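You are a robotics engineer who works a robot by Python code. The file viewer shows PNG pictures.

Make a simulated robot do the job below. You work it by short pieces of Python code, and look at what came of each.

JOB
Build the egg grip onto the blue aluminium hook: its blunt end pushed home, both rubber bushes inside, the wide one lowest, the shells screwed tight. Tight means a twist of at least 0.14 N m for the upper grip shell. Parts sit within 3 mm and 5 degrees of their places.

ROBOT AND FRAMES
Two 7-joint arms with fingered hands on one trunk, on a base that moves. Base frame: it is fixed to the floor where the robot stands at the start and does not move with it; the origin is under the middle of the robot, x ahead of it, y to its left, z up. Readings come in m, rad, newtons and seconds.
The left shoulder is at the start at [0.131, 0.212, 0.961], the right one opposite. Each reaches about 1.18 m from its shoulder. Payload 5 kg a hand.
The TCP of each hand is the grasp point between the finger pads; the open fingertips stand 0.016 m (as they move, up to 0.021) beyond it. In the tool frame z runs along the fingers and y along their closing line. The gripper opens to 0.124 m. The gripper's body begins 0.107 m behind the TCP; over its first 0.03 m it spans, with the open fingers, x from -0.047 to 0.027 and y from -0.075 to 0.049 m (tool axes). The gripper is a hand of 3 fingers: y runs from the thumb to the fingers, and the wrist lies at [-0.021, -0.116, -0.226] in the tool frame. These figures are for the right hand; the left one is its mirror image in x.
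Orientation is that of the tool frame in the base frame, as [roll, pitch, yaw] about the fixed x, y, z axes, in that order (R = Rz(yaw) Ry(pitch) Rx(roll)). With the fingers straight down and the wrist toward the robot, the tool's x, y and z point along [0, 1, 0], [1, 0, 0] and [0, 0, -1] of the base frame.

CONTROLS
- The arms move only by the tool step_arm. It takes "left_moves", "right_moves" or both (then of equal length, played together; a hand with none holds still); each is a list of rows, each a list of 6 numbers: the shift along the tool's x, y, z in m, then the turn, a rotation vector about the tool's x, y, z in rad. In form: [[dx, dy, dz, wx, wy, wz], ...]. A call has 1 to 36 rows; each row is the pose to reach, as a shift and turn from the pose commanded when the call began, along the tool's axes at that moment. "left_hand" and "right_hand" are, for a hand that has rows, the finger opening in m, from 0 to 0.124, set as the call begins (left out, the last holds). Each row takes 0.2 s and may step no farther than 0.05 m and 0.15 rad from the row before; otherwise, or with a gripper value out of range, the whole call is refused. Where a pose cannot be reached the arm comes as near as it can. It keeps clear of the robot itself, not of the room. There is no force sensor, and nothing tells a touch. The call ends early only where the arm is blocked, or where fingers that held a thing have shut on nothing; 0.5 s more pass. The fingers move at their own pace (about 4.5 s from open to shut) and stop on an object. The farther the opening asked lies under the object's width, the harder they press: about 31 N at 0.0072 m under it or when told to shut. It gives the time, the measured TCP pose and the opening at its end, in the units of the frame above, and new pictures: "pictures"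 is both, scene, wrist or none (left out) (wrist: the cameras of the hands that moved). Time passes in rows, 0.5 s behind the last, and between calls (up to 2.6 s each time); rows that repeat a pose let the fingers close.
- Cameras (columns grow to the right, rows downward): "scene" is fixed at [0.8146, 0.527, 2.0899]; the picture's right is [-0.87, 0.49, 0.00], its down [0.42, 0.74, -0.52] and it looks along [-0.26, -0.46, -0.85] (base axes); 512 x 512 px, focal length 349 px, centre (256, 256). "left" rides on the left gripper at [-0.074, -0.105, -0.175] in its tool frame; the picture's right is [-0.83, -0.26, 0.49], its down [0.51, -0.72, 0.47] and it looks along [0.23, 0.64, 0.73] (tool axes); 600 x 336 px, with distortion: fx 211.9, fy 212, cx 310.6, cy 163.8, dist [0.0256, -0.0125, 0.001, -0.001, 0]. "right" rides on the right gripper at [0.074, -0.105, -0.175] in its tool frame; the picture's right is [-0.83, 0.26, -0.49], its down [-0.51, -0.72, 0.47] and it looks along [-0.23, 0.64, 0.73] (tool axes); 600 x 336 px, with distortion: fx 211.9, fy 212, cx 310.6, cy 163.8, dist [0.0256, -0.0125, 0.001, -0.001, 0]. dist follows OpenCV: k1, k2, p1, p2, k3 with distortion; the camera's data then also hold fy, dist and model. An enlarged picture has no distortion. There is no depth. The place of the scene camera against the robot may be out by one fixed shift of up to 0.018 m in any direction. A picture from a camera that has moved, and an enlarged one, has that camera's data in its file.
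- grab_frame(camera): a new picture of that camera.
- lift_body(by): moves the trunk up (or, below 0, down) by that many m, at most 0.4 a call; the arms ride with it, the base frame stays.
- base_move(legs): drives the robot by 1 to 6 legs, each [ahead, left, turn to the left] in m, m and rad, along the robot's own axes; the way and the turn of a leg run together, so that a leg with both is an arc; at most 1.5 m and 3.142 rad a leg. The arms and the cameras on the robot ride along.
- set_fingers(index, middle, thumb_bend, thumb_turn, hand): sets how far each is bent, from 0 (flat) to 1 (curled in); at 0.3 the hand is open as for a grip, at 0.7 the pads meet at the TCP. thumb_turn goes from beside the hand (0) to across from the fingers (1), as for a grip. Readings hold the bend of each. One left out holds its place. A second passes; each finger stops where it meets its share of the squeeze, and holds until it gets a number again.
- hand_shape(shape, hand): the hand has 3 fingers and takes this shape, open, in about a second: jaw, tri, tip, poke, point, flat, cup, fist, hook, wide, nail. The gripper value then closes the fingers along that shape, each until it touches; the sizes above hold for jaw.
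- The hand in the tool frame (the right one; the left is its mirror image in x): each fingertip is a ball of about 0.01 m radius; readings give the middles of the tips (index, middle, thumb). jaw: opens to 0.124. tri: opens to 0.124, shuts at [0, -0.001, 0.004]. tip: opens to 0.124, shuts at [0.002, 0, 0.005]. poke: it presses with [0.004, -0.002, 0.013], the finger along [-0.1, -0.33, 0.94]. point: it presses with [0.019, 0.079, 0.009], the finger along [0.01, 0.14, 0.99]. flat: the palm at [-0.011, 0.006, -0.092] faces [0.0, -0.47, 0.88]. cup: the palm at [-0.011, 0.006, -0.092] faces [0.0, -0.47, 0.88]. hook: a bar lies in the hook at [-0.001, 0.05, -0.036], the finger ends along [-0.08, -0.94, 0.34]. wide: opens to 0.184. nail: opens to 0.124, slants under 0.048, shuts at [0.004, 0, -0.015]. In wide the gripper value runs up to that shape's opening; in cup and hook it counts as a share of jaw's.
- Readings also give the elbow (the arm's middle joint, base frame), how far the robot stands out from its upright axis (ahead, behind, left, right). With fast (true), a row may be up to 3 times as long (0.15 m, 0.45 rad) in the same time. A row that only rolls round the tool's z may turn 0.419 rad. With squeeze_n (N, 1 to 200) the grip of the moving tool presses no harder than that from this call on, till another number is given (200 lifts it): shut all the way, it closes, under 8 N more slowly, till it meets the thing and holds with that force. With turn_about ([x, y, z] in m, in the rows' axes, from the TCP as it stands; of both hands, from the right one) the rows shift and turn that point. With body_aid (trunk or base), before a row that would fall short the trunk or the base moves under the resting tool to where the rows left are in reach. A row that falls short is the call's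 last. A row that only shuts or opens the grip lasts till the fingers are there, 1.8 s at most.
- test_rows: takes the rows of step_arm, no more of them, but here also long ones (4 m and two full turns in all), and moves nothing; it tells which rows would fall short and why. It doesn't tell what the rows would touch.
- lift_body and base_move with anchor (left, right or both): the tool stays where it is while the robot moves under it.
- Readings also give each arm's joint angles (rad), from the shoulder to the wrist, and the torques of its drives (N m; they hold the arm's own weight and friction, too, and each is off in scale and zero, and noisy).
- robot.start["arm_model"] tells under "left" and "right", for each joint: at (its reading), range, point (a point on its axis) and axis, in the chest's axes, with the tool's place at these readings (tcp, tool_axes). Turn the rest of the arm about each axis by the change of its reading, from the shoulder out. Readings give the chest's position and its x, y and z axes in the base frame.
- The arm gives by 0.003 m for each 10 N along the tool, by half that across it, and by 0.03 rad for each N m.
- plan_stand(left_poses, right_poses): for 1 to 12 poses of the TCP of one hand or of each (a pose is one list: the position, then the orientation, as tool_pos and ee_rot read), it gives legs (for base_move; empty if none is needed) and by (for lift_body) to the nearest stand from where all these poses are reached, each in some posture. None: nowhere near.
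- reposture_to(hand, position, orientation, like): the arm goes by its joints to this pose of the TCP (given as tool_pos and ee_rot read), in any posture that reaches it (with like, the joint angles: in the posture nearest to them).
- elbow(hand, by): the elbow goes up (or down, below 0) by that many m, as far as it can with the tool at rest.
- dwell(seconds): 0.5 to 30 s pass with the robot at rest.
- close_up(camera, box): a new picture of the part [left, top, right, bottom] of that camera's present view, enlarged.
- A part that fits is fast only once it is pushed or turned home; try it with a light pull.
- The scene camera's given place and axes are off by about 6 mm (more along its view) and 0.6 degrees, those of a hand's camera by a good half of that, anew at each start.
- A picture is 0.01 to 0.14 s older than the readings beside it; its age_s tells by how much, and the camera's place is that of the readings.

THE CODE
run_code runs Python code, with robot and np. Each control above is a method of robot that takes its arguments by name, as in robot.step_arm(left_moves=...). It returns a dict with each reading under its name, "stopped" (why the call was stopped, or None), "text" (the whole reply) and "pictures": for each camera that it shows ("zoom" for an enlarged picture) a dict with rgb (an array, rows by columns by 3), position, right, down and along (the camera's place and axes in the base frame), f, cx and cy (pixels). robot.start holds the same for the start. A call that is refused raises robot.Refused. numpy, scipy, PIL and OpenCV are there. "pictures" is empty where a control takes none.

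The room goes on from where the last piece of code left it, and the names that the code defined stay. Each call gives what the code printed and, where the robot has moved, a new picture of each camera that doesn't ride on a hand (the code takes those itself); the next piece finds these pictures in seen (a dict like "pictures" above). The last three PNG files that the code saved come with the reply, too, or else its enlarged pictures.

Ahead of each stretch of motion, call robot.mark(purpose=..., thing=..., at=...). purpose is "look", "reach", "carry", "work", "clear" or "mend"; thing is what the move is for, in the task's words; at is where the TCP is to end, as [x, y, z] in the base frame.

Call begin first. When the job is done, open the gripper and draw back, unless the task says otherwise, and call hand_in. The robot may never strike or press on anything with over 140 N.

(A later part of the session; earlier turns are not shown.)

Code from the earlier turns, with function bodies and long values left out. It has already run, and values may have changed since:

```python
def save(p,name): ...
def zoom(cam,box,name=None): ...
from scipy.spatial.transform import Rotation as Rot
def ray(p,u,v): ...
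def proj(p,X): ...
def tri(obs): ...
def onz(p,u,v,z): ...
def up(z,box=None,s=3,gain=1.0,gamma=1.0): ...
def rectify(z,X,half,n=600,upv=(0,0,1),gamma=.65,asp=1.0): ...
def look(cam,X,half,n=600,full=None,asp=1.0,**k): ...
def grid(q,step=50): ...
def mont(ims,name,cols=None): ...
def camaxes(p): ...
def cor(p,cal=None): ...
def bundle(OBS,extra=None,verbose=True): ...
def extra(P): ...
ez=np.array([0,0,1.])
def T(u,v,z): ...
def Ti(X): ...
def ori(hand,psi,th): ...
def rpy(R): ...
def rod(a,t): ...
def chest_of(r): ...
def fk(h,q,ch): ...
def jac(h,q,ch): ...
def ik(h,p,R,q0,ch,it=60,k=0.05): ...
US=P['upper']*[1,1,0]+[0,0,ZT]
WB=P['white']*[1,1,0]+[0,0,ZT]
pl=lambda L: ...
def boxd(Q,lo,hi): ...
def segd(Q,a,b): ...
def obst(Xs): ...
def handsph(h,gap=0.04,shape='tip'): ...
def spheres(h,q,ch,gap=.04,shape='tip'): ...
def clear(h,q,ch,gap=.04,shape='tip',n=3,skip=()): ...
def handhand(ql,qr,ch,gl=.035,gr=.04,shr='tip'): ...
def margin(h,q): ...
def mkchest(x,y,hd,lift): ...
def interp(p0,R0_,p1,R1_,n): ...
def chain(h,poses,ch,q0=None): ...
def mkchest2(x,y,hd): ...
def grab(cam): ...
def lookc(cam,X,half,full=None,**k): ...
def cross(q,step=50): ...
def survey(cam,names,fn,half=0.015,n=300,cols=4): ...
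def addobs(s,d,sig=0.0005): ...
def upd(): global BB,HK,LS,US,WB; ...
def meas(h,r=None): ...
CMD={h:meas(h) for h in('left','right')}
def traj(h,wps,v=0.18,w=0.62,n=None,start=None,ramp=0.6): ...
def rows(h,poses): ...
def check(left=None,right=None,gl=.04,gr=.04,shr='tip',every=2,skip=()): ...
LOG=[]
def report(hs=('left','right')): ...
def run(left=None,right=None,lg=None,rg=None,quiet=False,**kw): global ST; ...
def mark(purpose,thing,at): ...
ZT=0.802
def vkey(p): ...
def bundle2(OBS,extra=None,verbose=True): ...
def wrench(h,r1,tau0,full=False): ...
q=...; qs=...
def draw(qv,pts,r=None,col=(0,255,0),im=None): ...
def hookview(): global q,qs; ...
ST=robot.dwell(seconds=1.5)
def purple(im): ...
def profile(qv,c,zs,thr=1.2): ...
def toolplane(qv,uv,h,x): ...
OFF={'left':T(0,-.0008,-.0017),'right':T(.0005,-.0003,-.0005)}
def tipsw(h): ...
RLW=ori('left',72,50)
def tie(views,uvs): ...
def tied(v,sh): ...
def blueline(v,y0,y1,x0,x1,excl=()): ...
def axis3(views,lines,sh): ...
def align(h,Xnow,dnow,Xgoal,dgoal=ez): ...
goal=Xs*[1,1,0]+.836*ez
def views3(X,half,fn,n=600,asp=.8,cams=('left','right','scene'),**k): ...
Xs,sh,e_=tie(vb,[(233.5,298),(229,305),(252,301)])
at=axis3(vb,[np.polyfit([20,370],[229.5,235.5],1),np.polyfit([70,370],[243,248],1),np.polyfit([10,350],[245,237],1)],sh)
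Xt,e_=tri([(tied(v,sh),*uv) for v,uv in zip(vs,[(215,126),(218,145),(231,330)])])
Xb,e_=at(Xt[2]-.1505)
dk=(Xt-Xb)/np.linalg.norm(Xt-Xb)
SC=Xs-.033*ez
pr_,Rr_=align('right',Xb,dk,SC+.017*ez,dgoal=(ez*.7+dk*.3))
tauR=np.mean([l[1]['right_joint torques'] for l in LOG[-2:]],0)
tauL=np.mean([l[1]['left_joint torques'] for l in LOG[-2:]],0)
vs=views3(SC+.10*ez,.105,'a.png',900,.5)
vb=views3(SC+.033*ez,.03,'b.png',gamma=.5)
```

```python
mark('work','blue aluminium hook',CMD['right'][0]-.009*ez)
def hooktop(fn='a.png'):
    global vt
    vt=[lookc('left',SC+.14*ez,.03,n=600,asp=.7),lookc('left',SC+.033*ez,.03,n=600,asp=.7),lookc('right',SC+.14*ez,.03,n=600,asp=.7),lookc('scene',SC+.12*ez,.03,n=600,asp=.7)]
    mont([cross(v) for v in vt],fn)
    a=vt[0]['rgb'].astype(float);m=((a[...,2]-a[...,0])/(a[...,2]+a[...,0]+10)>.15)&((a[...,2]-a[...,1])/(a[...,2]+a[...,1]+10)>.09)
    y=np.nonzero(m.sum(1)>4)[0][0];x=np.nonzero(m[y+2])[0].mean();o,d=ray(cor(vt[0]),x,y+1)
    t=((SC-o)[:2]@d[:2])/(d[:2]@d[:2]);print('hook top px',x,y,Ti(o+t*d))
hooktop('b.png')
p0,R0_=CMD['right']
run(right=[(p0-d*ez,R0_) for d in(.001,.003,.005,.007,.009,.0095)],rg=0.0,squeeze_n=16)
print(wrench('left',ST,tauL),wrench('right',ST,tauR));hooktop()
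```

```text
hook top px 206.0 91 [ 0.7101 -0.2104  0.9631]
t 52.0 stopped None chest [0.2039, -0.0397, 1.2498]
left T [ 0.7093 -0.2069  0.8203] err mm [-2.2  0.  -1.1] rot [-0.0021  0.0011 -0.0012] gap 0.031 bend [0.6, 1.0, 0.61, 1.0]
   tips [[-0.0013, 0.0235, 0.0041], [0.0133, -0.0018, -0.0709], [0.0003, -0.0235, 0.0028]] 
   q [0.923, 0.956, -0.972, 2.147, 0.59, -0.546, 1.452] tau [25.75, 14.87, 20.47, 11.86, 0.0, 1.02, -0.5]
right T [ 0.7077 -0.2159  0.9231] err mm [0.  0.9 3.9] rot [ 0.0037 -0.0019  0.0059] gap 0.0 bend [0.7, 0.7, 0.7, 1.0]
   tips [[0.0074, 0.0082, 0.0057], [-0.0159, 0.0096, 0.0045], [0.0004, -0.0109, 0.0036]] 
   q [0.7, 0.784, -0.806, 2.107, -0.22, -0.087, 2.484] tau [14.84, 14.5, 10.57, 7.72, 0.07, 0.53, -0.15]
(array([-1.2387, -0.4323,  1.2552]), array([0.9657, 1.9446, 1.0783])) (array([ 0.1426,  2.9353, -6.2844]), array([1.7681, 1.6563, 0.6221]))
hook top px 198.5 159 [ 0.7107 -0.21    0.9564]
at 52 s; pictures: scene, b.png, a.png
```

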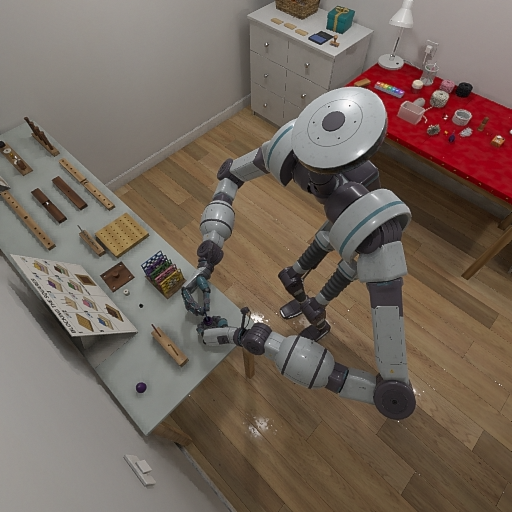

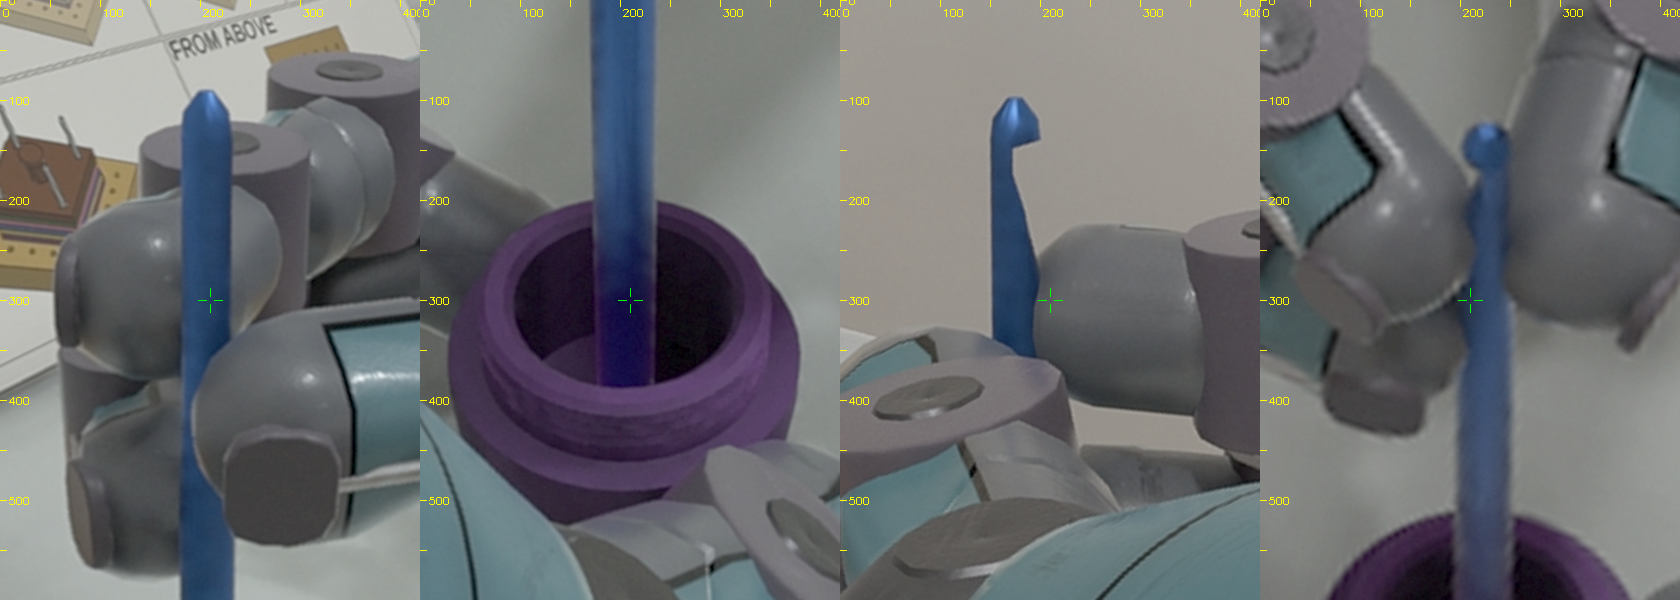

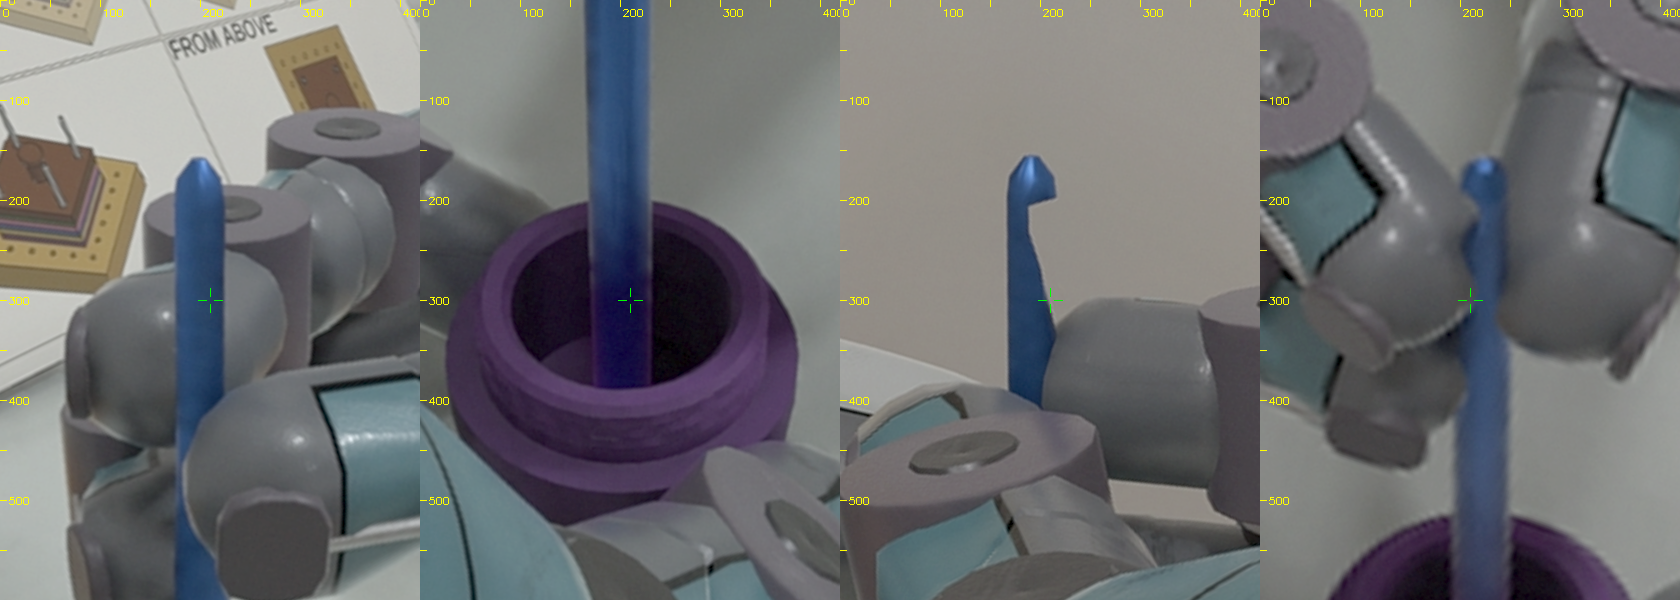

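```python
run(right=[(p0-d*ez,R0_) for d in(.011,.0125,.014)],rg=0.0,squeeze_n=22)
print(wrench('left',ST,tauL),wrench('right',ST,tauR));hooktop()
```

```text
t 53.1 stopped None chest [0.2041, -0.0395, 1.2497]
left T [ 0.7103 -0.2058  0.8223] err mm [-1.2  1.1  0.9] rot [-0.0027 -0.0009 -0.0008] gap 0.0312 bend [0.61, 1.0, 0.61, 1.0]
   tips [[-0.0023, 0.024, 0.0039], [0.0133, -0.0018, -0.0709], [0.0, -0.0247, 0.0022]] 
   q [0.923, 0.958, -0.972, 2.149, 0.59, -0.545, 1.452] tau [25.25, 14.83, 19.92, 10.43, 0.04, 0.83, -0.47]
right T [ 0.7078 -0.2175  0.9158] err mm [ 0.1 -0.6  1.1] rot [ 0.0013 -0.0006  0.0019] gap 0.0 bend [0.71, 0.71, 0.71, 1.0]
   tips [[0.0086, 0.006, 0.0041], [-0.0153, 0.0047, 0.0031], [-0.0012, -0.0047, 0.001]] 
   q [0.689, 0.777, -0.803, 2.098, -0.225, -0.079, 2.477] tau [17.29, 13.7, 11.62, 9.8, -0.16, 1.32, 0.01]
(array([-0.1031, -2.3349, -0.914 ]), array([0.9657, 1.948 , 1.0785])) (array([-0.2311,  3.7264, -2.5291]), array([1.753 , 1.64  , 0.6188]))
hook top px 130.0 185 [ 0.7162 -0.2061  0.9539]
at 53 s; pictures: scene, a.png
```

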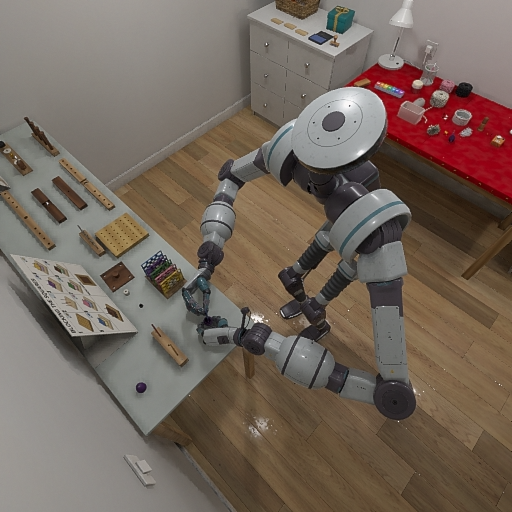

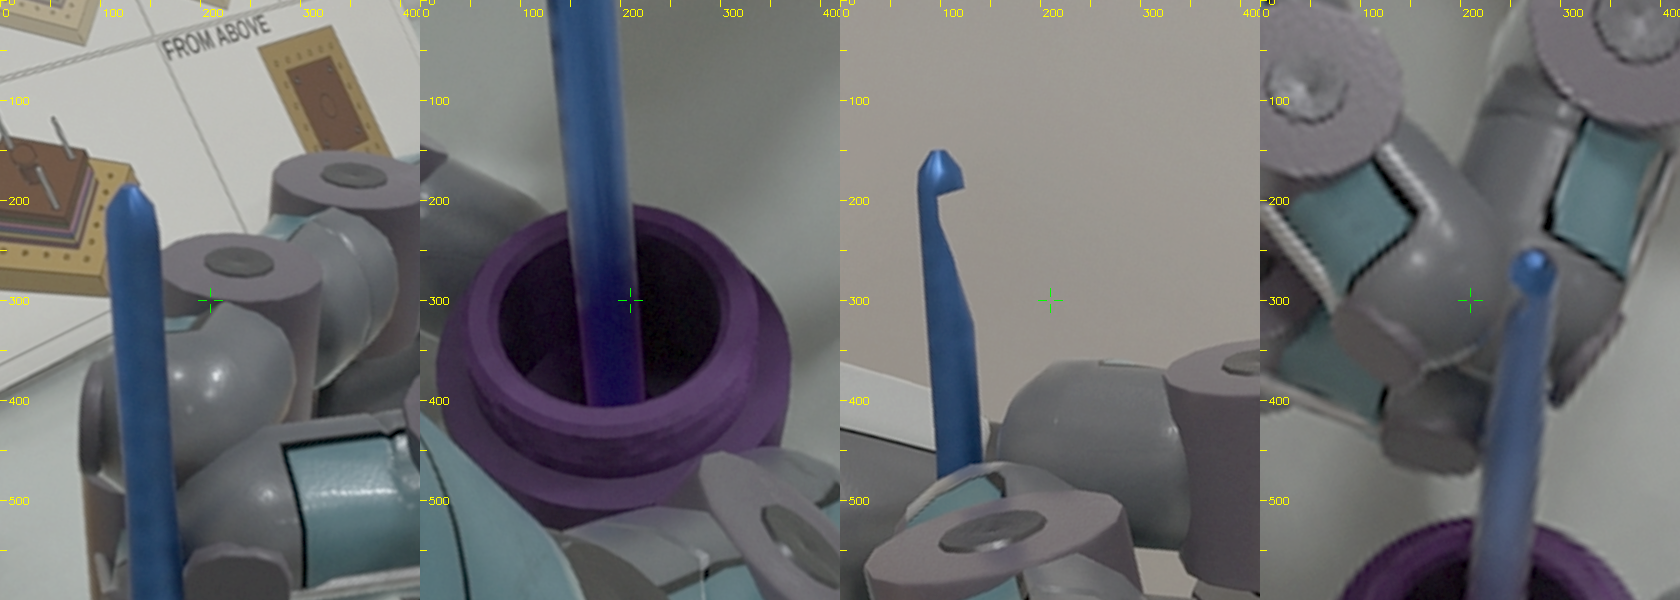

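```python
vs=views3(SC+.09*ez,.09,'a.png',900,.5);vb=views3(SC+.027*ez,.03,'b.png',n=720,asp=.75,gamma=.5)
```

```text
at 53 s; pictures: a.png, b.png
```

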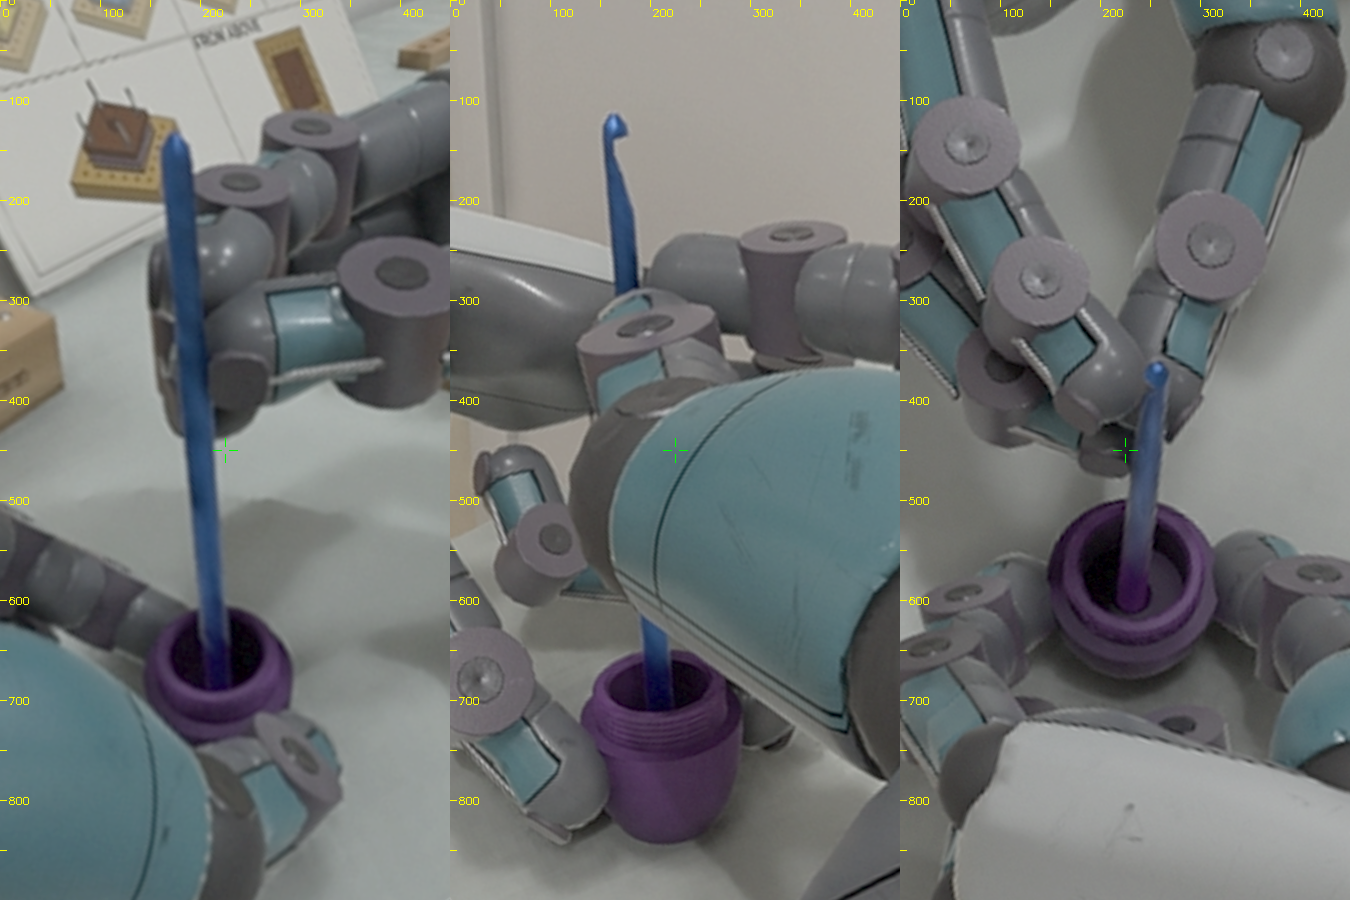

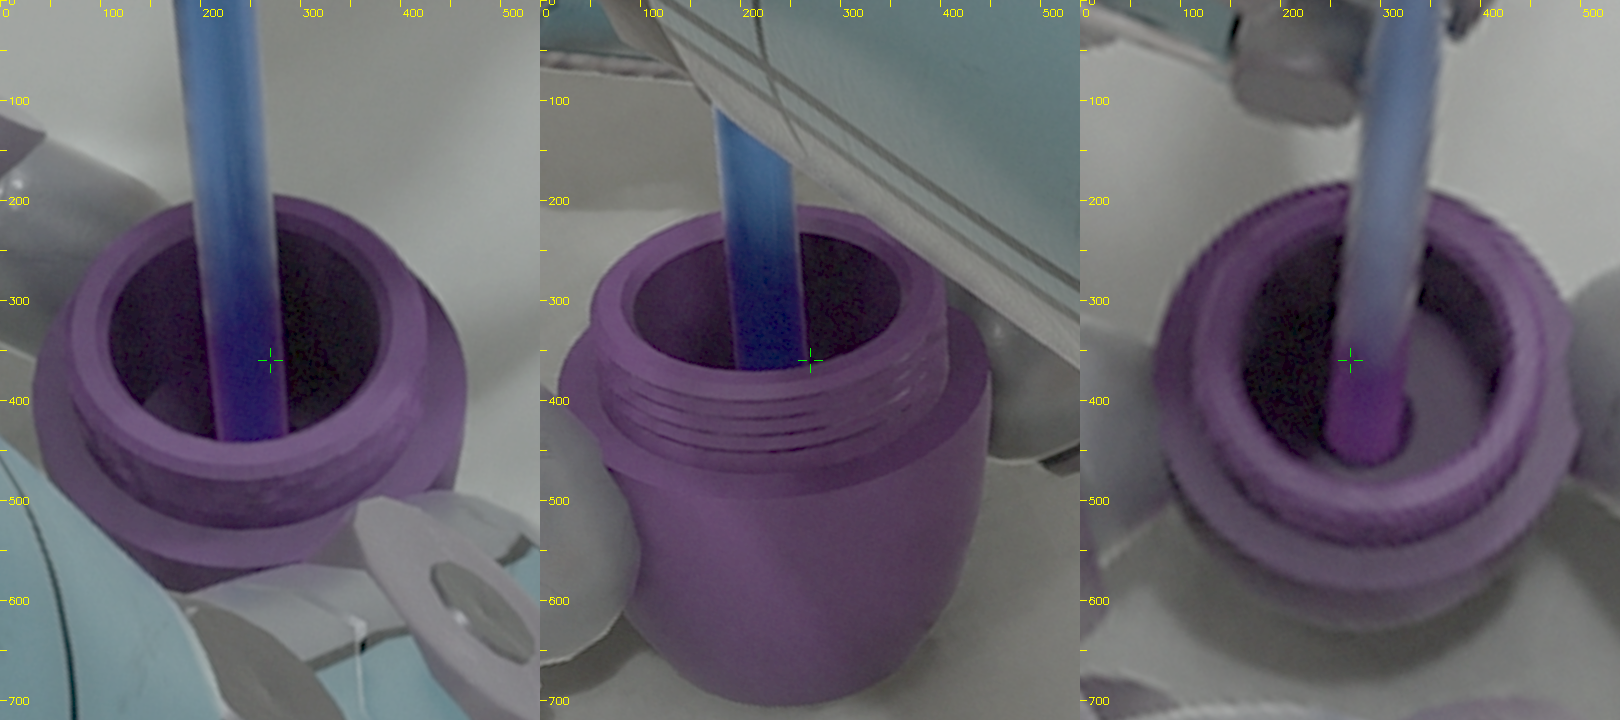

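```python
Xs,sh,e_=tie(vb,[(245,326),(227,292),(298,352)]);print('shell top',Ti(Xs),e_)
Xt,e_=tri([(tied(v,sh),*uv) for v,uv in zip(vs,[(176,133),(164,115),(257,368)])]);print('top',Ti(Xt),e_,np.linalg.norm(Xt-Xs))
dk=(Xt-Xs)/np.linalg.norm(Xt-Xs);print(Ti(dk))
Xg=Xs+dk*.086
Rk=Rot.from_rotvec(np.cross(ez,dk)).as_matrix()@ori('right',250,90)
pk=Xg-Rk@np.array([0,-.0004,.0045])
mark('mend','blue aluminium hook',pk)
run(right=[CMD['right']]*2+traj('right',[(pk,Rk)],n=4),rg=0.014)
hk=Xg;hookview()
```

```text
shell top [ 0.709  -0.2073  0.8358] [0.0012 0.0009 0.0005]
top [ 0.7091 -0.1974  0.9565] [0.0002 0.0002 0.0003] 0.12109061190025451
[0.0002 0.082  0.9966]
t 55.2 stopped None chest [0.2028, -0.04, 1.2523]
left T [ 0.7111 -0.2065  0.8213] err mm [-0.4  0.4 -0.1] rot [-0.0021  0.0011 -0.0012] gap 0.0312 bend [0.6, 1.0, 0.61, 1.0]
   tips [[-0.0023, 0.024, 0.0039], [0.0133, -0.0018, -0.0709], [0.0, -0.0247, 0.0022]] 
   q [0.923, 0.955, -0.974, 2.147, 0.59, -0.545, 1.452] tau [24.95, 15.14, 20.7, 9.49, -0.18, 0.82, -0.65]
right T [ 0.7086 -0.2047  0.9209] err mm [ 0.7 -0.1 -1. ] rot [-0.0018  0.003   0.0004] gap 0.0142 bend [0.66, 0.66, 0.65, 1.0]
   tips [[0.0077, 0.0164, 0.0048], [-0.0151, 0.0164, 0.0052], [0.0005, -0.0181, 0.0029]] 
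   q [0.784, 0.815, -0.904, 2.138, -0.262, -0.183, 2.501] tau [19.35, 14.31, 13.95, 9.34, 0.04, 1.14, 0.02]
at 55 s; pictures: scene, a.png
```

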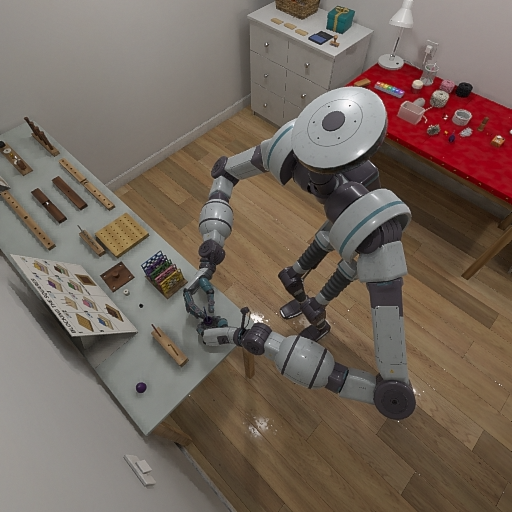

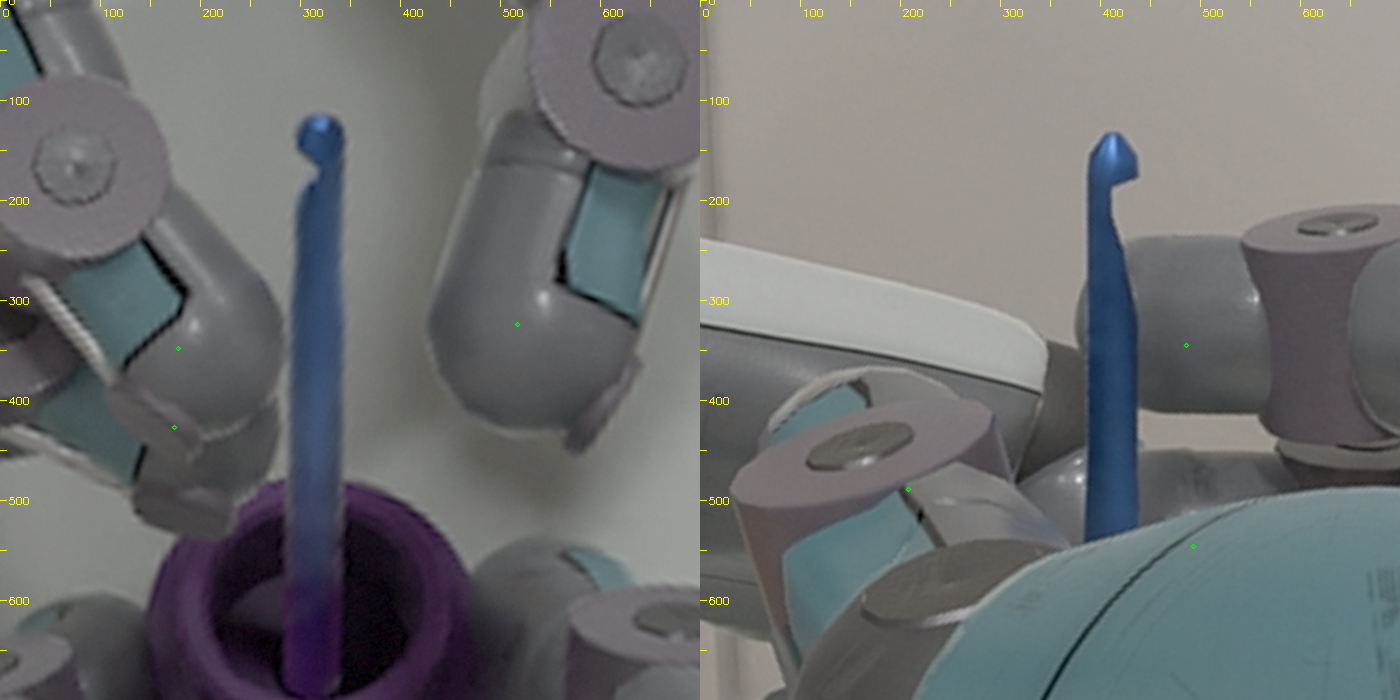

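```python
vl=lookc('left',SC+.14*ez,.03,n=600)
def bluetop(v):
    a=v['rgb'].astype(float);m=((a[...,2]-a[...,0])/(a[...,2]+a[...,0]+10)>.15)&((a[...,2]-a[...,1])/(a[...,2]+a[...,1]+10)>.09)
    from scipy import ndimage as ni
    lab,n=ni.label(m);m=lab==np.argmax(np.bincount(lab.ravel())[1:])+1
    y=np.nonzero(m.sum(1)>4)[0][0];xs=np.nonzero(m[y+3])[0];return (xs[0]+xs[-1])/2,y+1
Xt,e_=tri([(cor(vl),*bluetop(vl)),(cor(q),414,133),(cor(qs),320,126)]);print(Ti(Xt),e_)
Rk=ori('right',250,90)
Xg=(Xt*.75+(SC+.017*ez)*.25)*[1,1,0]+.921*ez
pk=Xg-Rk@np.array([0,-.0004,.0040]);print(Ti(Xg),Ti(pk))
run(right=traj('right',[(pk,Rk)],n=3))
hk=Xg;hookview()
```

```text
[ 0.7078 -0.2091  0.9556] [0.0003 0.0003 0.0003]
[ 0.7083 -0.2095  0.921 ] [ 0.7073 -0.2134  0.921 ]
t 56.3 stopped None chest [0.2029, -0.04, 1.2523]
left T [ 0.7112 -0.2064  0.8211] err mm [-0.3  0.5 -0.3] rot [-0.0021  0.0011 -0.0012] gap 0.0313 bend [0.6, 1.0, 0.61, 1.0]
   tips [[-0.0023, 0.024, 0.0039], [0.0133, -0.0018, -0.0709], [-0.0009, -0.0242, 0.004]] 
   q [0.923, 0.955, -0.974, 2.147, 0.59, -0.545, 1.452] tau [25.54, 15.19, 20.38, 11.26, -0.06, 1.07, -0.29]
right T [ 0.7066 -0.2143  0.9199] err mm [-0.7 -0.9 -1.1] rot [-0.0047 -0.0011  0.0026] gap 0.0142 bend [0.66, 0.66, 0.65, 1.0]
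   tips [[0.0077, 0.0164, 0.0048], [-0.0151, 0.0164, 0.0052], [0.0005, -0.0181, 0.0029]] 
   q [0.709, 0.785, -0.822, 2.11, -0.262, -0.103, 2.524] tau [18.12, 13.78, 14.43, 9.69, 0.04, 1.2, 0.0]
at 56 s; pictures: scene, a.png
```

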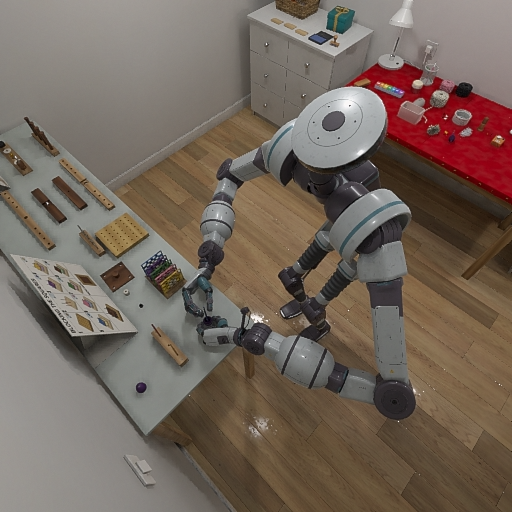

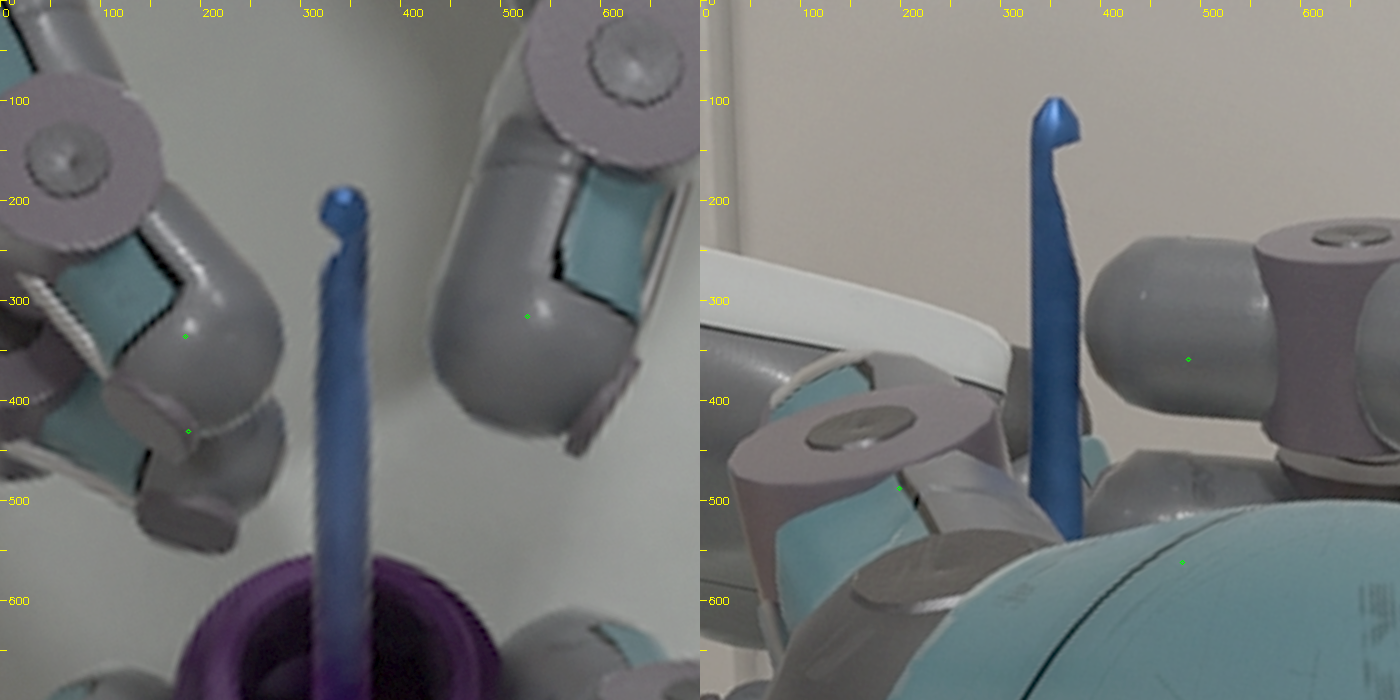

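```python
mark('work','blue aluminium hook',pk+.004*ez)
tauR=np.mean([l[1]['right_joint torques'] for l in LOG[-2:]],0);tauL=np.mean([l[1]['left_joint torques'] for l in LOG[-4:]],0)
hooktop('b.png')
run(right=[(pk,Rk)]*2+[(pk+d*ez,Rk) for d in(.001,.0025,.004)],rg=0.0,squeeze_n=7.5)
print(wrench('left',ST,tauL),wrench('right',ST,tauR));hooktop()
```

```text
hook top px 217.0 169 [ 0.7092 -0.2109  0.9554]
t 58.4 stopped None chest [0.203, -0.04, 1.2522]
left T [ 0.7107 -0.2073  0.8212] err mm [-0.8 -0.4 -0.2] rot [-0.0027 -0.0009 -0.0008] gap 0.0313 bend [0.6, 1.0, 0.61, 1.0]
   tips [[-0.0023, 0.024, 0.0039], [0.0133, -0.0018, -0.0709], [-0.0009, -0.0247, 0.0037]] 
   q [0.923, 0.956, -0.972, 2.149, 0.588, -0.545, 1.452] tau [25.96, 16.59, 18.22, 9.5, 0.04, 0.65, -0.55]
right T [ 0.7071 -0.2132  0.9235] err mm [-0.2  0.2 -1.5] rot [-0.0047 -0.0011  0.0026] gap 0.0033 bend [0.7, 0.7, 0.68, 1.0]
   tips [[0.0087, 0.0089, 0.0051], [-0.0167, 0.0099, 0.0047], [-0.0012, -0.0125, 0.0031]] 
   q [0.714, 0.789, -0.826, 2.117, -0.257, -0.11, 2.524] tau [20.97, 13.42, 15.4, 11.71, 0.28, 1.88, 0.32]
(array([-0.1741, -0.3844, -2.1537]), array([0.9655, 1.9501, 1.0754])) (array([-0.8924, -0.3253,  4.2453]), array([1.7939, 1.6865, 0.6346]))
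hook top px 233.5 137 [ 0.7078 -0.2117  0.9586]
at 58 s; pictures: scene, b.png, a.png
```

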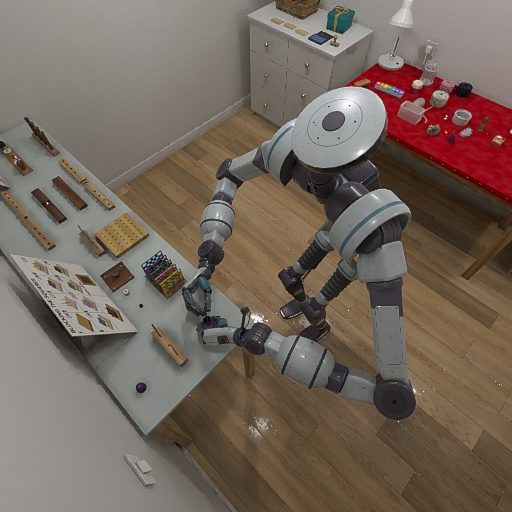

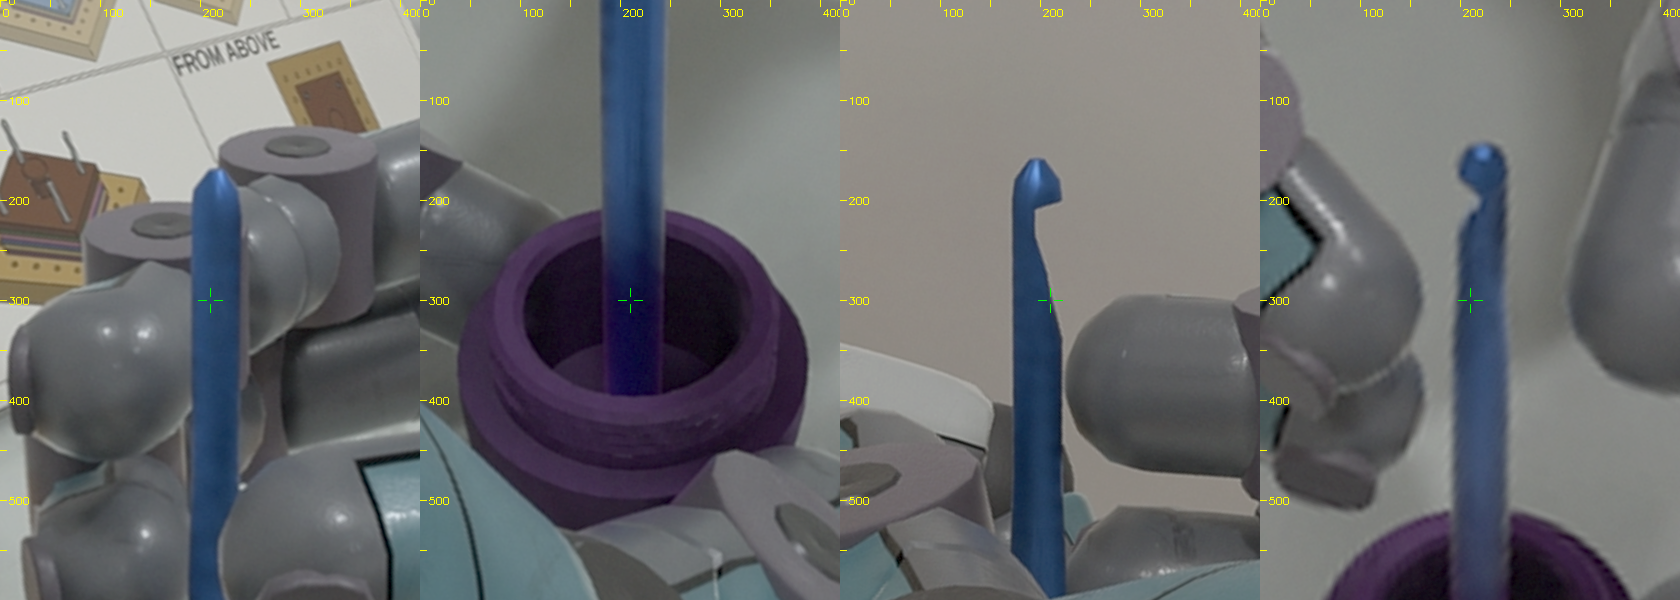

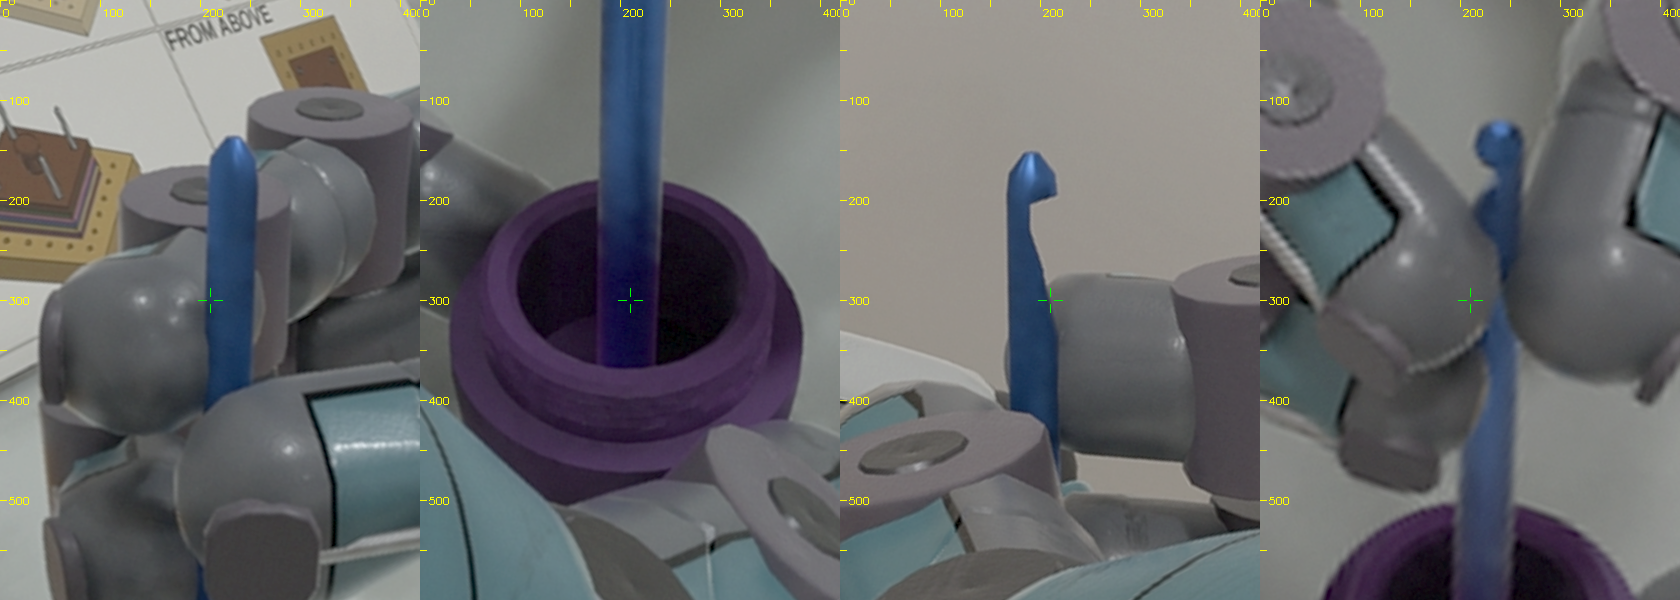

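```python
run(right=[(pk+.001*ez,Rk),(pk-.0008*ez+T(.0008,0,0),Rk)],quiet=True)
print(wrench('right',ST,tauR))
pb=T(.715,-.285,.985);Rb_=ori('right',256,72)
mark('clear','blue aluminium hook',pb)
p0=CMD['right'][0]
tr_=[CMD['right']]+traj('right',[(p0-Rk[:,2]*.025+.012*ez,Rk),(pb,Rb_)],v=.15)
EXTRA={'upper':(US,US+.016*ez,.0175)}
check(right=tr_,gl=.03,gr=.03,shr='jaw',every=3)
run(right=tr_,rg=0.05,quiet=True)
mark('reach','wide rubber bush',WB+.018*ez)
ST=robot.hand_shape(shape='tip',hand='right');report()
EXTRA['hook']=(SC,SC+.151*ez,.003)
RB=ori('right',-90,30)
def pinch_pose(X,R,h='right'): return X-R@np.array([0.0,-.0005,.004])
gw=pinch_pose(WB+.0155*ez,RB)
tr_=traj('right',[(T(.825,-.45,.965),ori('right',-94,42)),(gw+.045*ez,RB)],v=.13)
check(right=tr_+[(gw,RB)],gl=.03,gr=.07,every=2)
vs=views3(SC+.09*ez,.09,'a.png',800,.5)
```

```text
(array([-0.407 ,  0.7314, -0.7839]), array([1.7834, 1.6724, 0.6323]))
0  r [ 0.708 -0.213  0.92 ] e0.000 m(0.41, 3) [(0.044, 'squares', 'palm'), (0.062, 'table', 'palm')] (0.029, 'index', 'mid')
3  r [ 0.7   -0.244  0.937] e0.000 m(0.38, 3) [(0.017, 'squares', 'palm'), (0.08, 'table', 'palm')] (0.063, 'index', 'mid')
6  r [ 0.71  -0.281  0.977] e0.000 m(0.33, 3) [(0.055, 'squares', 'palm'), (0.128, 'red', 'mid')] (0.114, 'index', 'mid')
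8  r [ 0.715 -0.285  0.985] e0.000 m(0.33, 3) [(0.07, 'squares', 'palm'), (0.124, 'red', 'mid')] (0.122, 'index', 'mid')
{'left': array([ 0.92,  0.96, -0.97,  2.15,  0.59, -0.55,  1.45]), 'right': array([ 1.39,  1.12, -1.33,  2.19,  0.37, -0.18,  2.17])}
every row is in reach
right fingertips at the last pose, as now bent (base frame): [[0.775, -0.068, 0.992], [0.776, -0.076, 0.968], [0.754, -0.074, 0.984]]
t 63.8 stopped None chest [0.2036, -0.0404, 1.2518]
left T [ 0.7107 -0.2073  0.8208] err mm [-0.8 -0.4 -0.6] rot [-0.0021  0.0011 -0.0012] gap 0.0318 bend [0.6, 1.0, 0.61, 1.0]
   tips [[-0.0019, 0.0253, 0.0042], [0.0133, -0.0018, -0.0709], [-0.0006, -0.0239, 0.0028]] 
   q [0.922, 0.955, -0.974, 2.145, 0.588, -0.543, 1.452] tau [25.47, 15.8, 21.16, 11.19, -0.07, 1.02, -0.47]
right T [ 0.7145 -0.2843  0.9847] err mm [-0.5  0.7 -0.3] rot [ 0.0062 -0.0014 -0.    ] gap 0.1186 bend [0.3, 0.91, 0.33, 0.97]
   tips [[-0.0002, 0.0707, 0.0031], [-0.0122, -0.0045, -0.0537], [0.0, -0.0716, 0.002]] 
   q [1.442, 1.124, -1.395, 2.189, 0.204, -0.166, 2.353] tau [22.83, 11.72, 18.75, 5.46, -0.12, 1.18, 0.03]
0  r [ 0.718 -0.288  0.985] e0.000 m(0.33, 3) [(0.067, 'hook', 'thumb'), (0.071, 'squares', 'palm')] (0.138, 'index', 'index')
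2  r [ 0.738 -0.314  0.984] e0.000 m(0.4, 3) [(0.078, 'squares', 'mid'), (0.084, 'hook', 'thumb')] (0.151, 'index', 'thumb')
4  r [ 0.768 -0.353  0.982] e0.000 m(0.43, 2) [(0.074, 'squares', 'mid'), (0.084, 'red', 'index')] (0.171, 'index', 'thumb')
6  r [ 0.795 -0.393  0.977] e0.000 m(0.11, 2) [(0.064, 'squares', 'thumb'), (0.102, 'red', 'index')] (0.201, 'index', 'thumb')
8  r [ 0.819 -0.436  0.968] e0.032 m(0.0, 2) [(0.074, 'squares', 'thumb'), (0.123, 'easel', 'index')] (0.236, 'index', 'thumb')
10  r [ 0.836 -0.477  0.951] e0.036 m(0.0, 2) [(0.066, 'squares', 'thumb'), (0.098, 'easel', 'index')] (0.267, 'index', 'thumb')
12  r [ 0.847 -0.51   0.916] e0.010 m(0.0, 2) [(0.034, 'squares', 'thumb'), (0.068, 'easel', 'index')] (0.287, 'index', 'thumb')
14  r [ 0.854 -0.536  0.88 ] e0.000 m(0.01, 2) [(0.029, 'squares', 'thumb'), (0.044, 'easel', 'index')] (0.306, 'index', 'thumb')
16  r [ 0.855 -0.544  0.866] e0.000 m(0.02, 2) [(0.031, 'squares', 'thumb'), (0.036, 'easel', 'index')] (0.313, 'index', 'thumb')
17  r [ 0.855 -0.544  0.821] e0.000 m(0.09, 2) [(0.008, 'table', 'thumb'), (0.013, 'easel', 'index')] (0.31, 'index', 'thumb')
{'left': array([ 0.92,  0.96, -0.97,  2.14,  0.59, -0.54,  1.45]), 'right': array([ 2.24,  0.77, -2.48,  1.43,  0.04,  0.29,  2.35])}
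every row is in reach
right fingertips at the last pose, as now bent (base frame): [[1.04, -0.266, 0.818], [0.979, -0.324, 0.862], [0.903, -0.306, 0.819]]
at 64 s; pictures: scene, a.png
```

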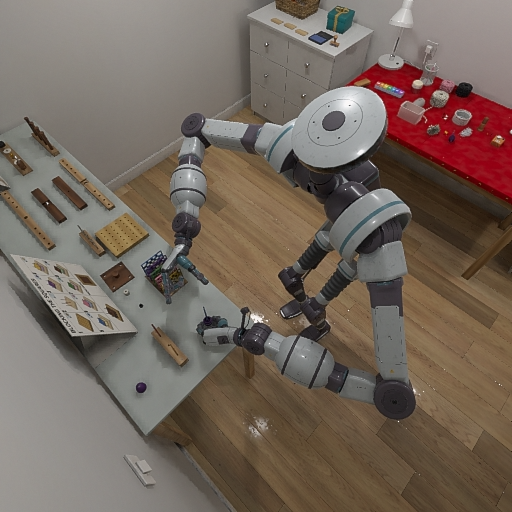

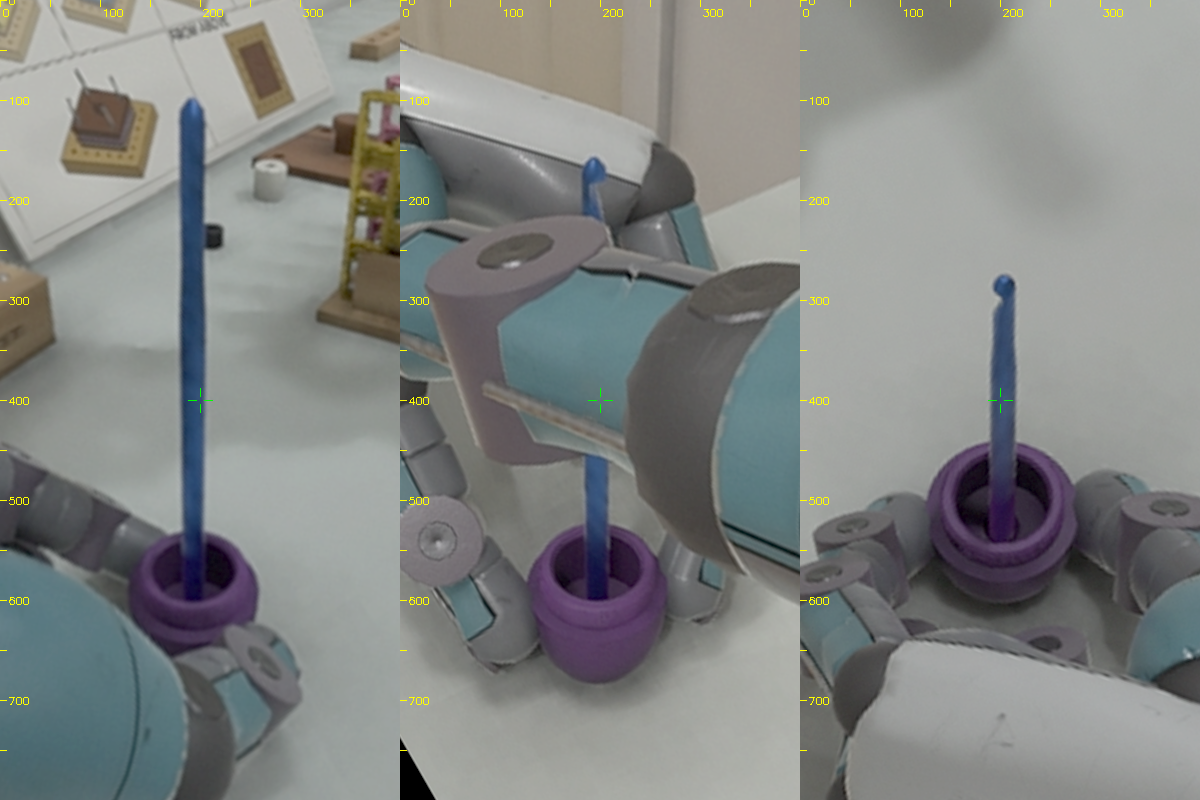

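```python
def simq(h,tr,gap=.04,k=0.0,q0=None,skip=('table',),shape='tip'):
    ch=chest_of(ST);q=np.array(ST[h+'_joint angles'] if q0 is None else q0);Q=[];cl=[];E=0
    for p,R in tr:
        q,e=ik(h,p,R,q,ch,it=12,k=k);Q.append(q);E=max(E,e);cl+=clear(h,q,ch,gap,shape,n=2,skip=skip)
    Q=np.array(Q);d={}
    for c in sorted(cl):d.setdefault(c[1],c)
    print('end',np.round(Q[-1],2),'q6max',round(Q[:,5].max(),2),'margin',min(margin(h,x) for x in Q),'maxstep',round(abs(np.diff(Q,axis=0)).max(),2),'err',round(E,4),list(d.values())[:3]);return Q
for psi,th in[(-90,30),(-100,28),(-110,28),(-90,25),(-100,25)]:
    RB=ori('right',psi,th);gw=pinch_pose(WB+.0155*ez,RB)
    for via in[(T(.76,-.35,.965),ori('right',-104,36)),(T(.78,-.38,.96),ori('right',-100,30))]:
        tr_=traj('right',[via,(T(.842,-.49,.925),RB),(gw+.045*ez,RB)],v=.15)
        print(psi,th,len(tr_),end=' ');simq('right',tr_+[(gw,RB)],.034)
```

```text
-90 30 17 end [ 1.94  0.92 -1.94  1.43  2.21 -0.42 -0.08] q6max -0.18 margin (0.16, 2) maxstep 0.42 err 0.0 [(0.018, 'knob', 'mid'), (0.019, 'lid', 'thumb'), (0.034, 'squares', 'thumb')]
-90 30 17 end [ 1.94  0.92 -1.93  1.43  2.2  -0.42 -0.07] q6max -0.14 margin (0.03, 2) maxstep 0.55 err 0.0 [(0.018, 'knob', 'mid'), (0.019, 'lid', 'thumb'), (0.034, 'squares', 'thumb')]
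-100 28 17 end [ 2.15  0.88 -2.26  1.54  1.88 -0.19  0.48] q6max -0.18 margin (0.09, 2) maxstep 0.26 err 0.0 [(0.018, 'knob', 'mid'), (0.019, 'lid', 'index'), (0.033, 'squares', 'thumb')]
-100 28 17 end [ 2.32  0.74 -2.57  1.54  0.36  0.08  2.18] q6max 0.1 margin (0.0, 2) maxstep 0.29 err 0.1687 [(0.027, 'easel', 'index'), (0.03, 'knob', 'mid'), (0.034, 'squares', 'thumb')]
-110 28 17 end [ 2.18  0.88 -2.3   1.63  0.95 -0.22  1.54] q6max -0.18 margin (0.18, 2) maxstep 0.18 err 0.0 [(0.014, 'knob', 'mid'), (0.015, 'lid', 'index'), (0.03, 'squares', 'thumb')]
-110 28 17 end [ 2.24  0.84 -2.41  1.63  0.8  -0.17  1.75] q6max -0.15 margin (0.04, 2) maxstep 0.22 err 0.0 [(0.014, 'knob', 'mid'), (0.015, 'lid', 'index'), (0.03, 'squares', 'thumb')]
-90 25 17 end [ 2.05  0.9  -2.08  1.47  2.09 -0.36  0.05] q6max -0.18 margin (0.15, 2) maxstep 0.36 err 0.0 [(0.019, 'lid', 'thumb'), (0.023, 'knob', 'mid'), (0.033, 'squares', 'thumb')]
-90 25 17 end [ 2.05  0.89 -2.09  1.47  2.11 -0.35  0.05] q6max -0.18 margin (0.04, 2) maxstep 0.5 err 0.0 [(0.019, 'lid', 'thumb'), (0.023, 'knob', 'mid'), (0.034, 'squares', 'thumb')]
-100 25 17 end [ 2.23  0.83 -2.38  1.56  1.73 -0.15  0.67] q6max -0.15 margin (0.11, 2) maxstep 0.17 err 0.0 [(0.019, 'lid', 'index'), (0.02, 'knob', 'mid'), (0.034, 'squares', 'thumb')]
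-100 25 17 end [ 2.25  0.82 -2.42  1.56  1.78 -0.13  0.64] q6max -0.13 margin (0.0, 2) maxstep 0.27 err 0.0145 [(0.019, 'lid', 'index'), (0.02, 'knob', 'mid'), (0.034, 'squares', 'thumb')]
at 64 s; pictures: none, as the robot has not moved
```

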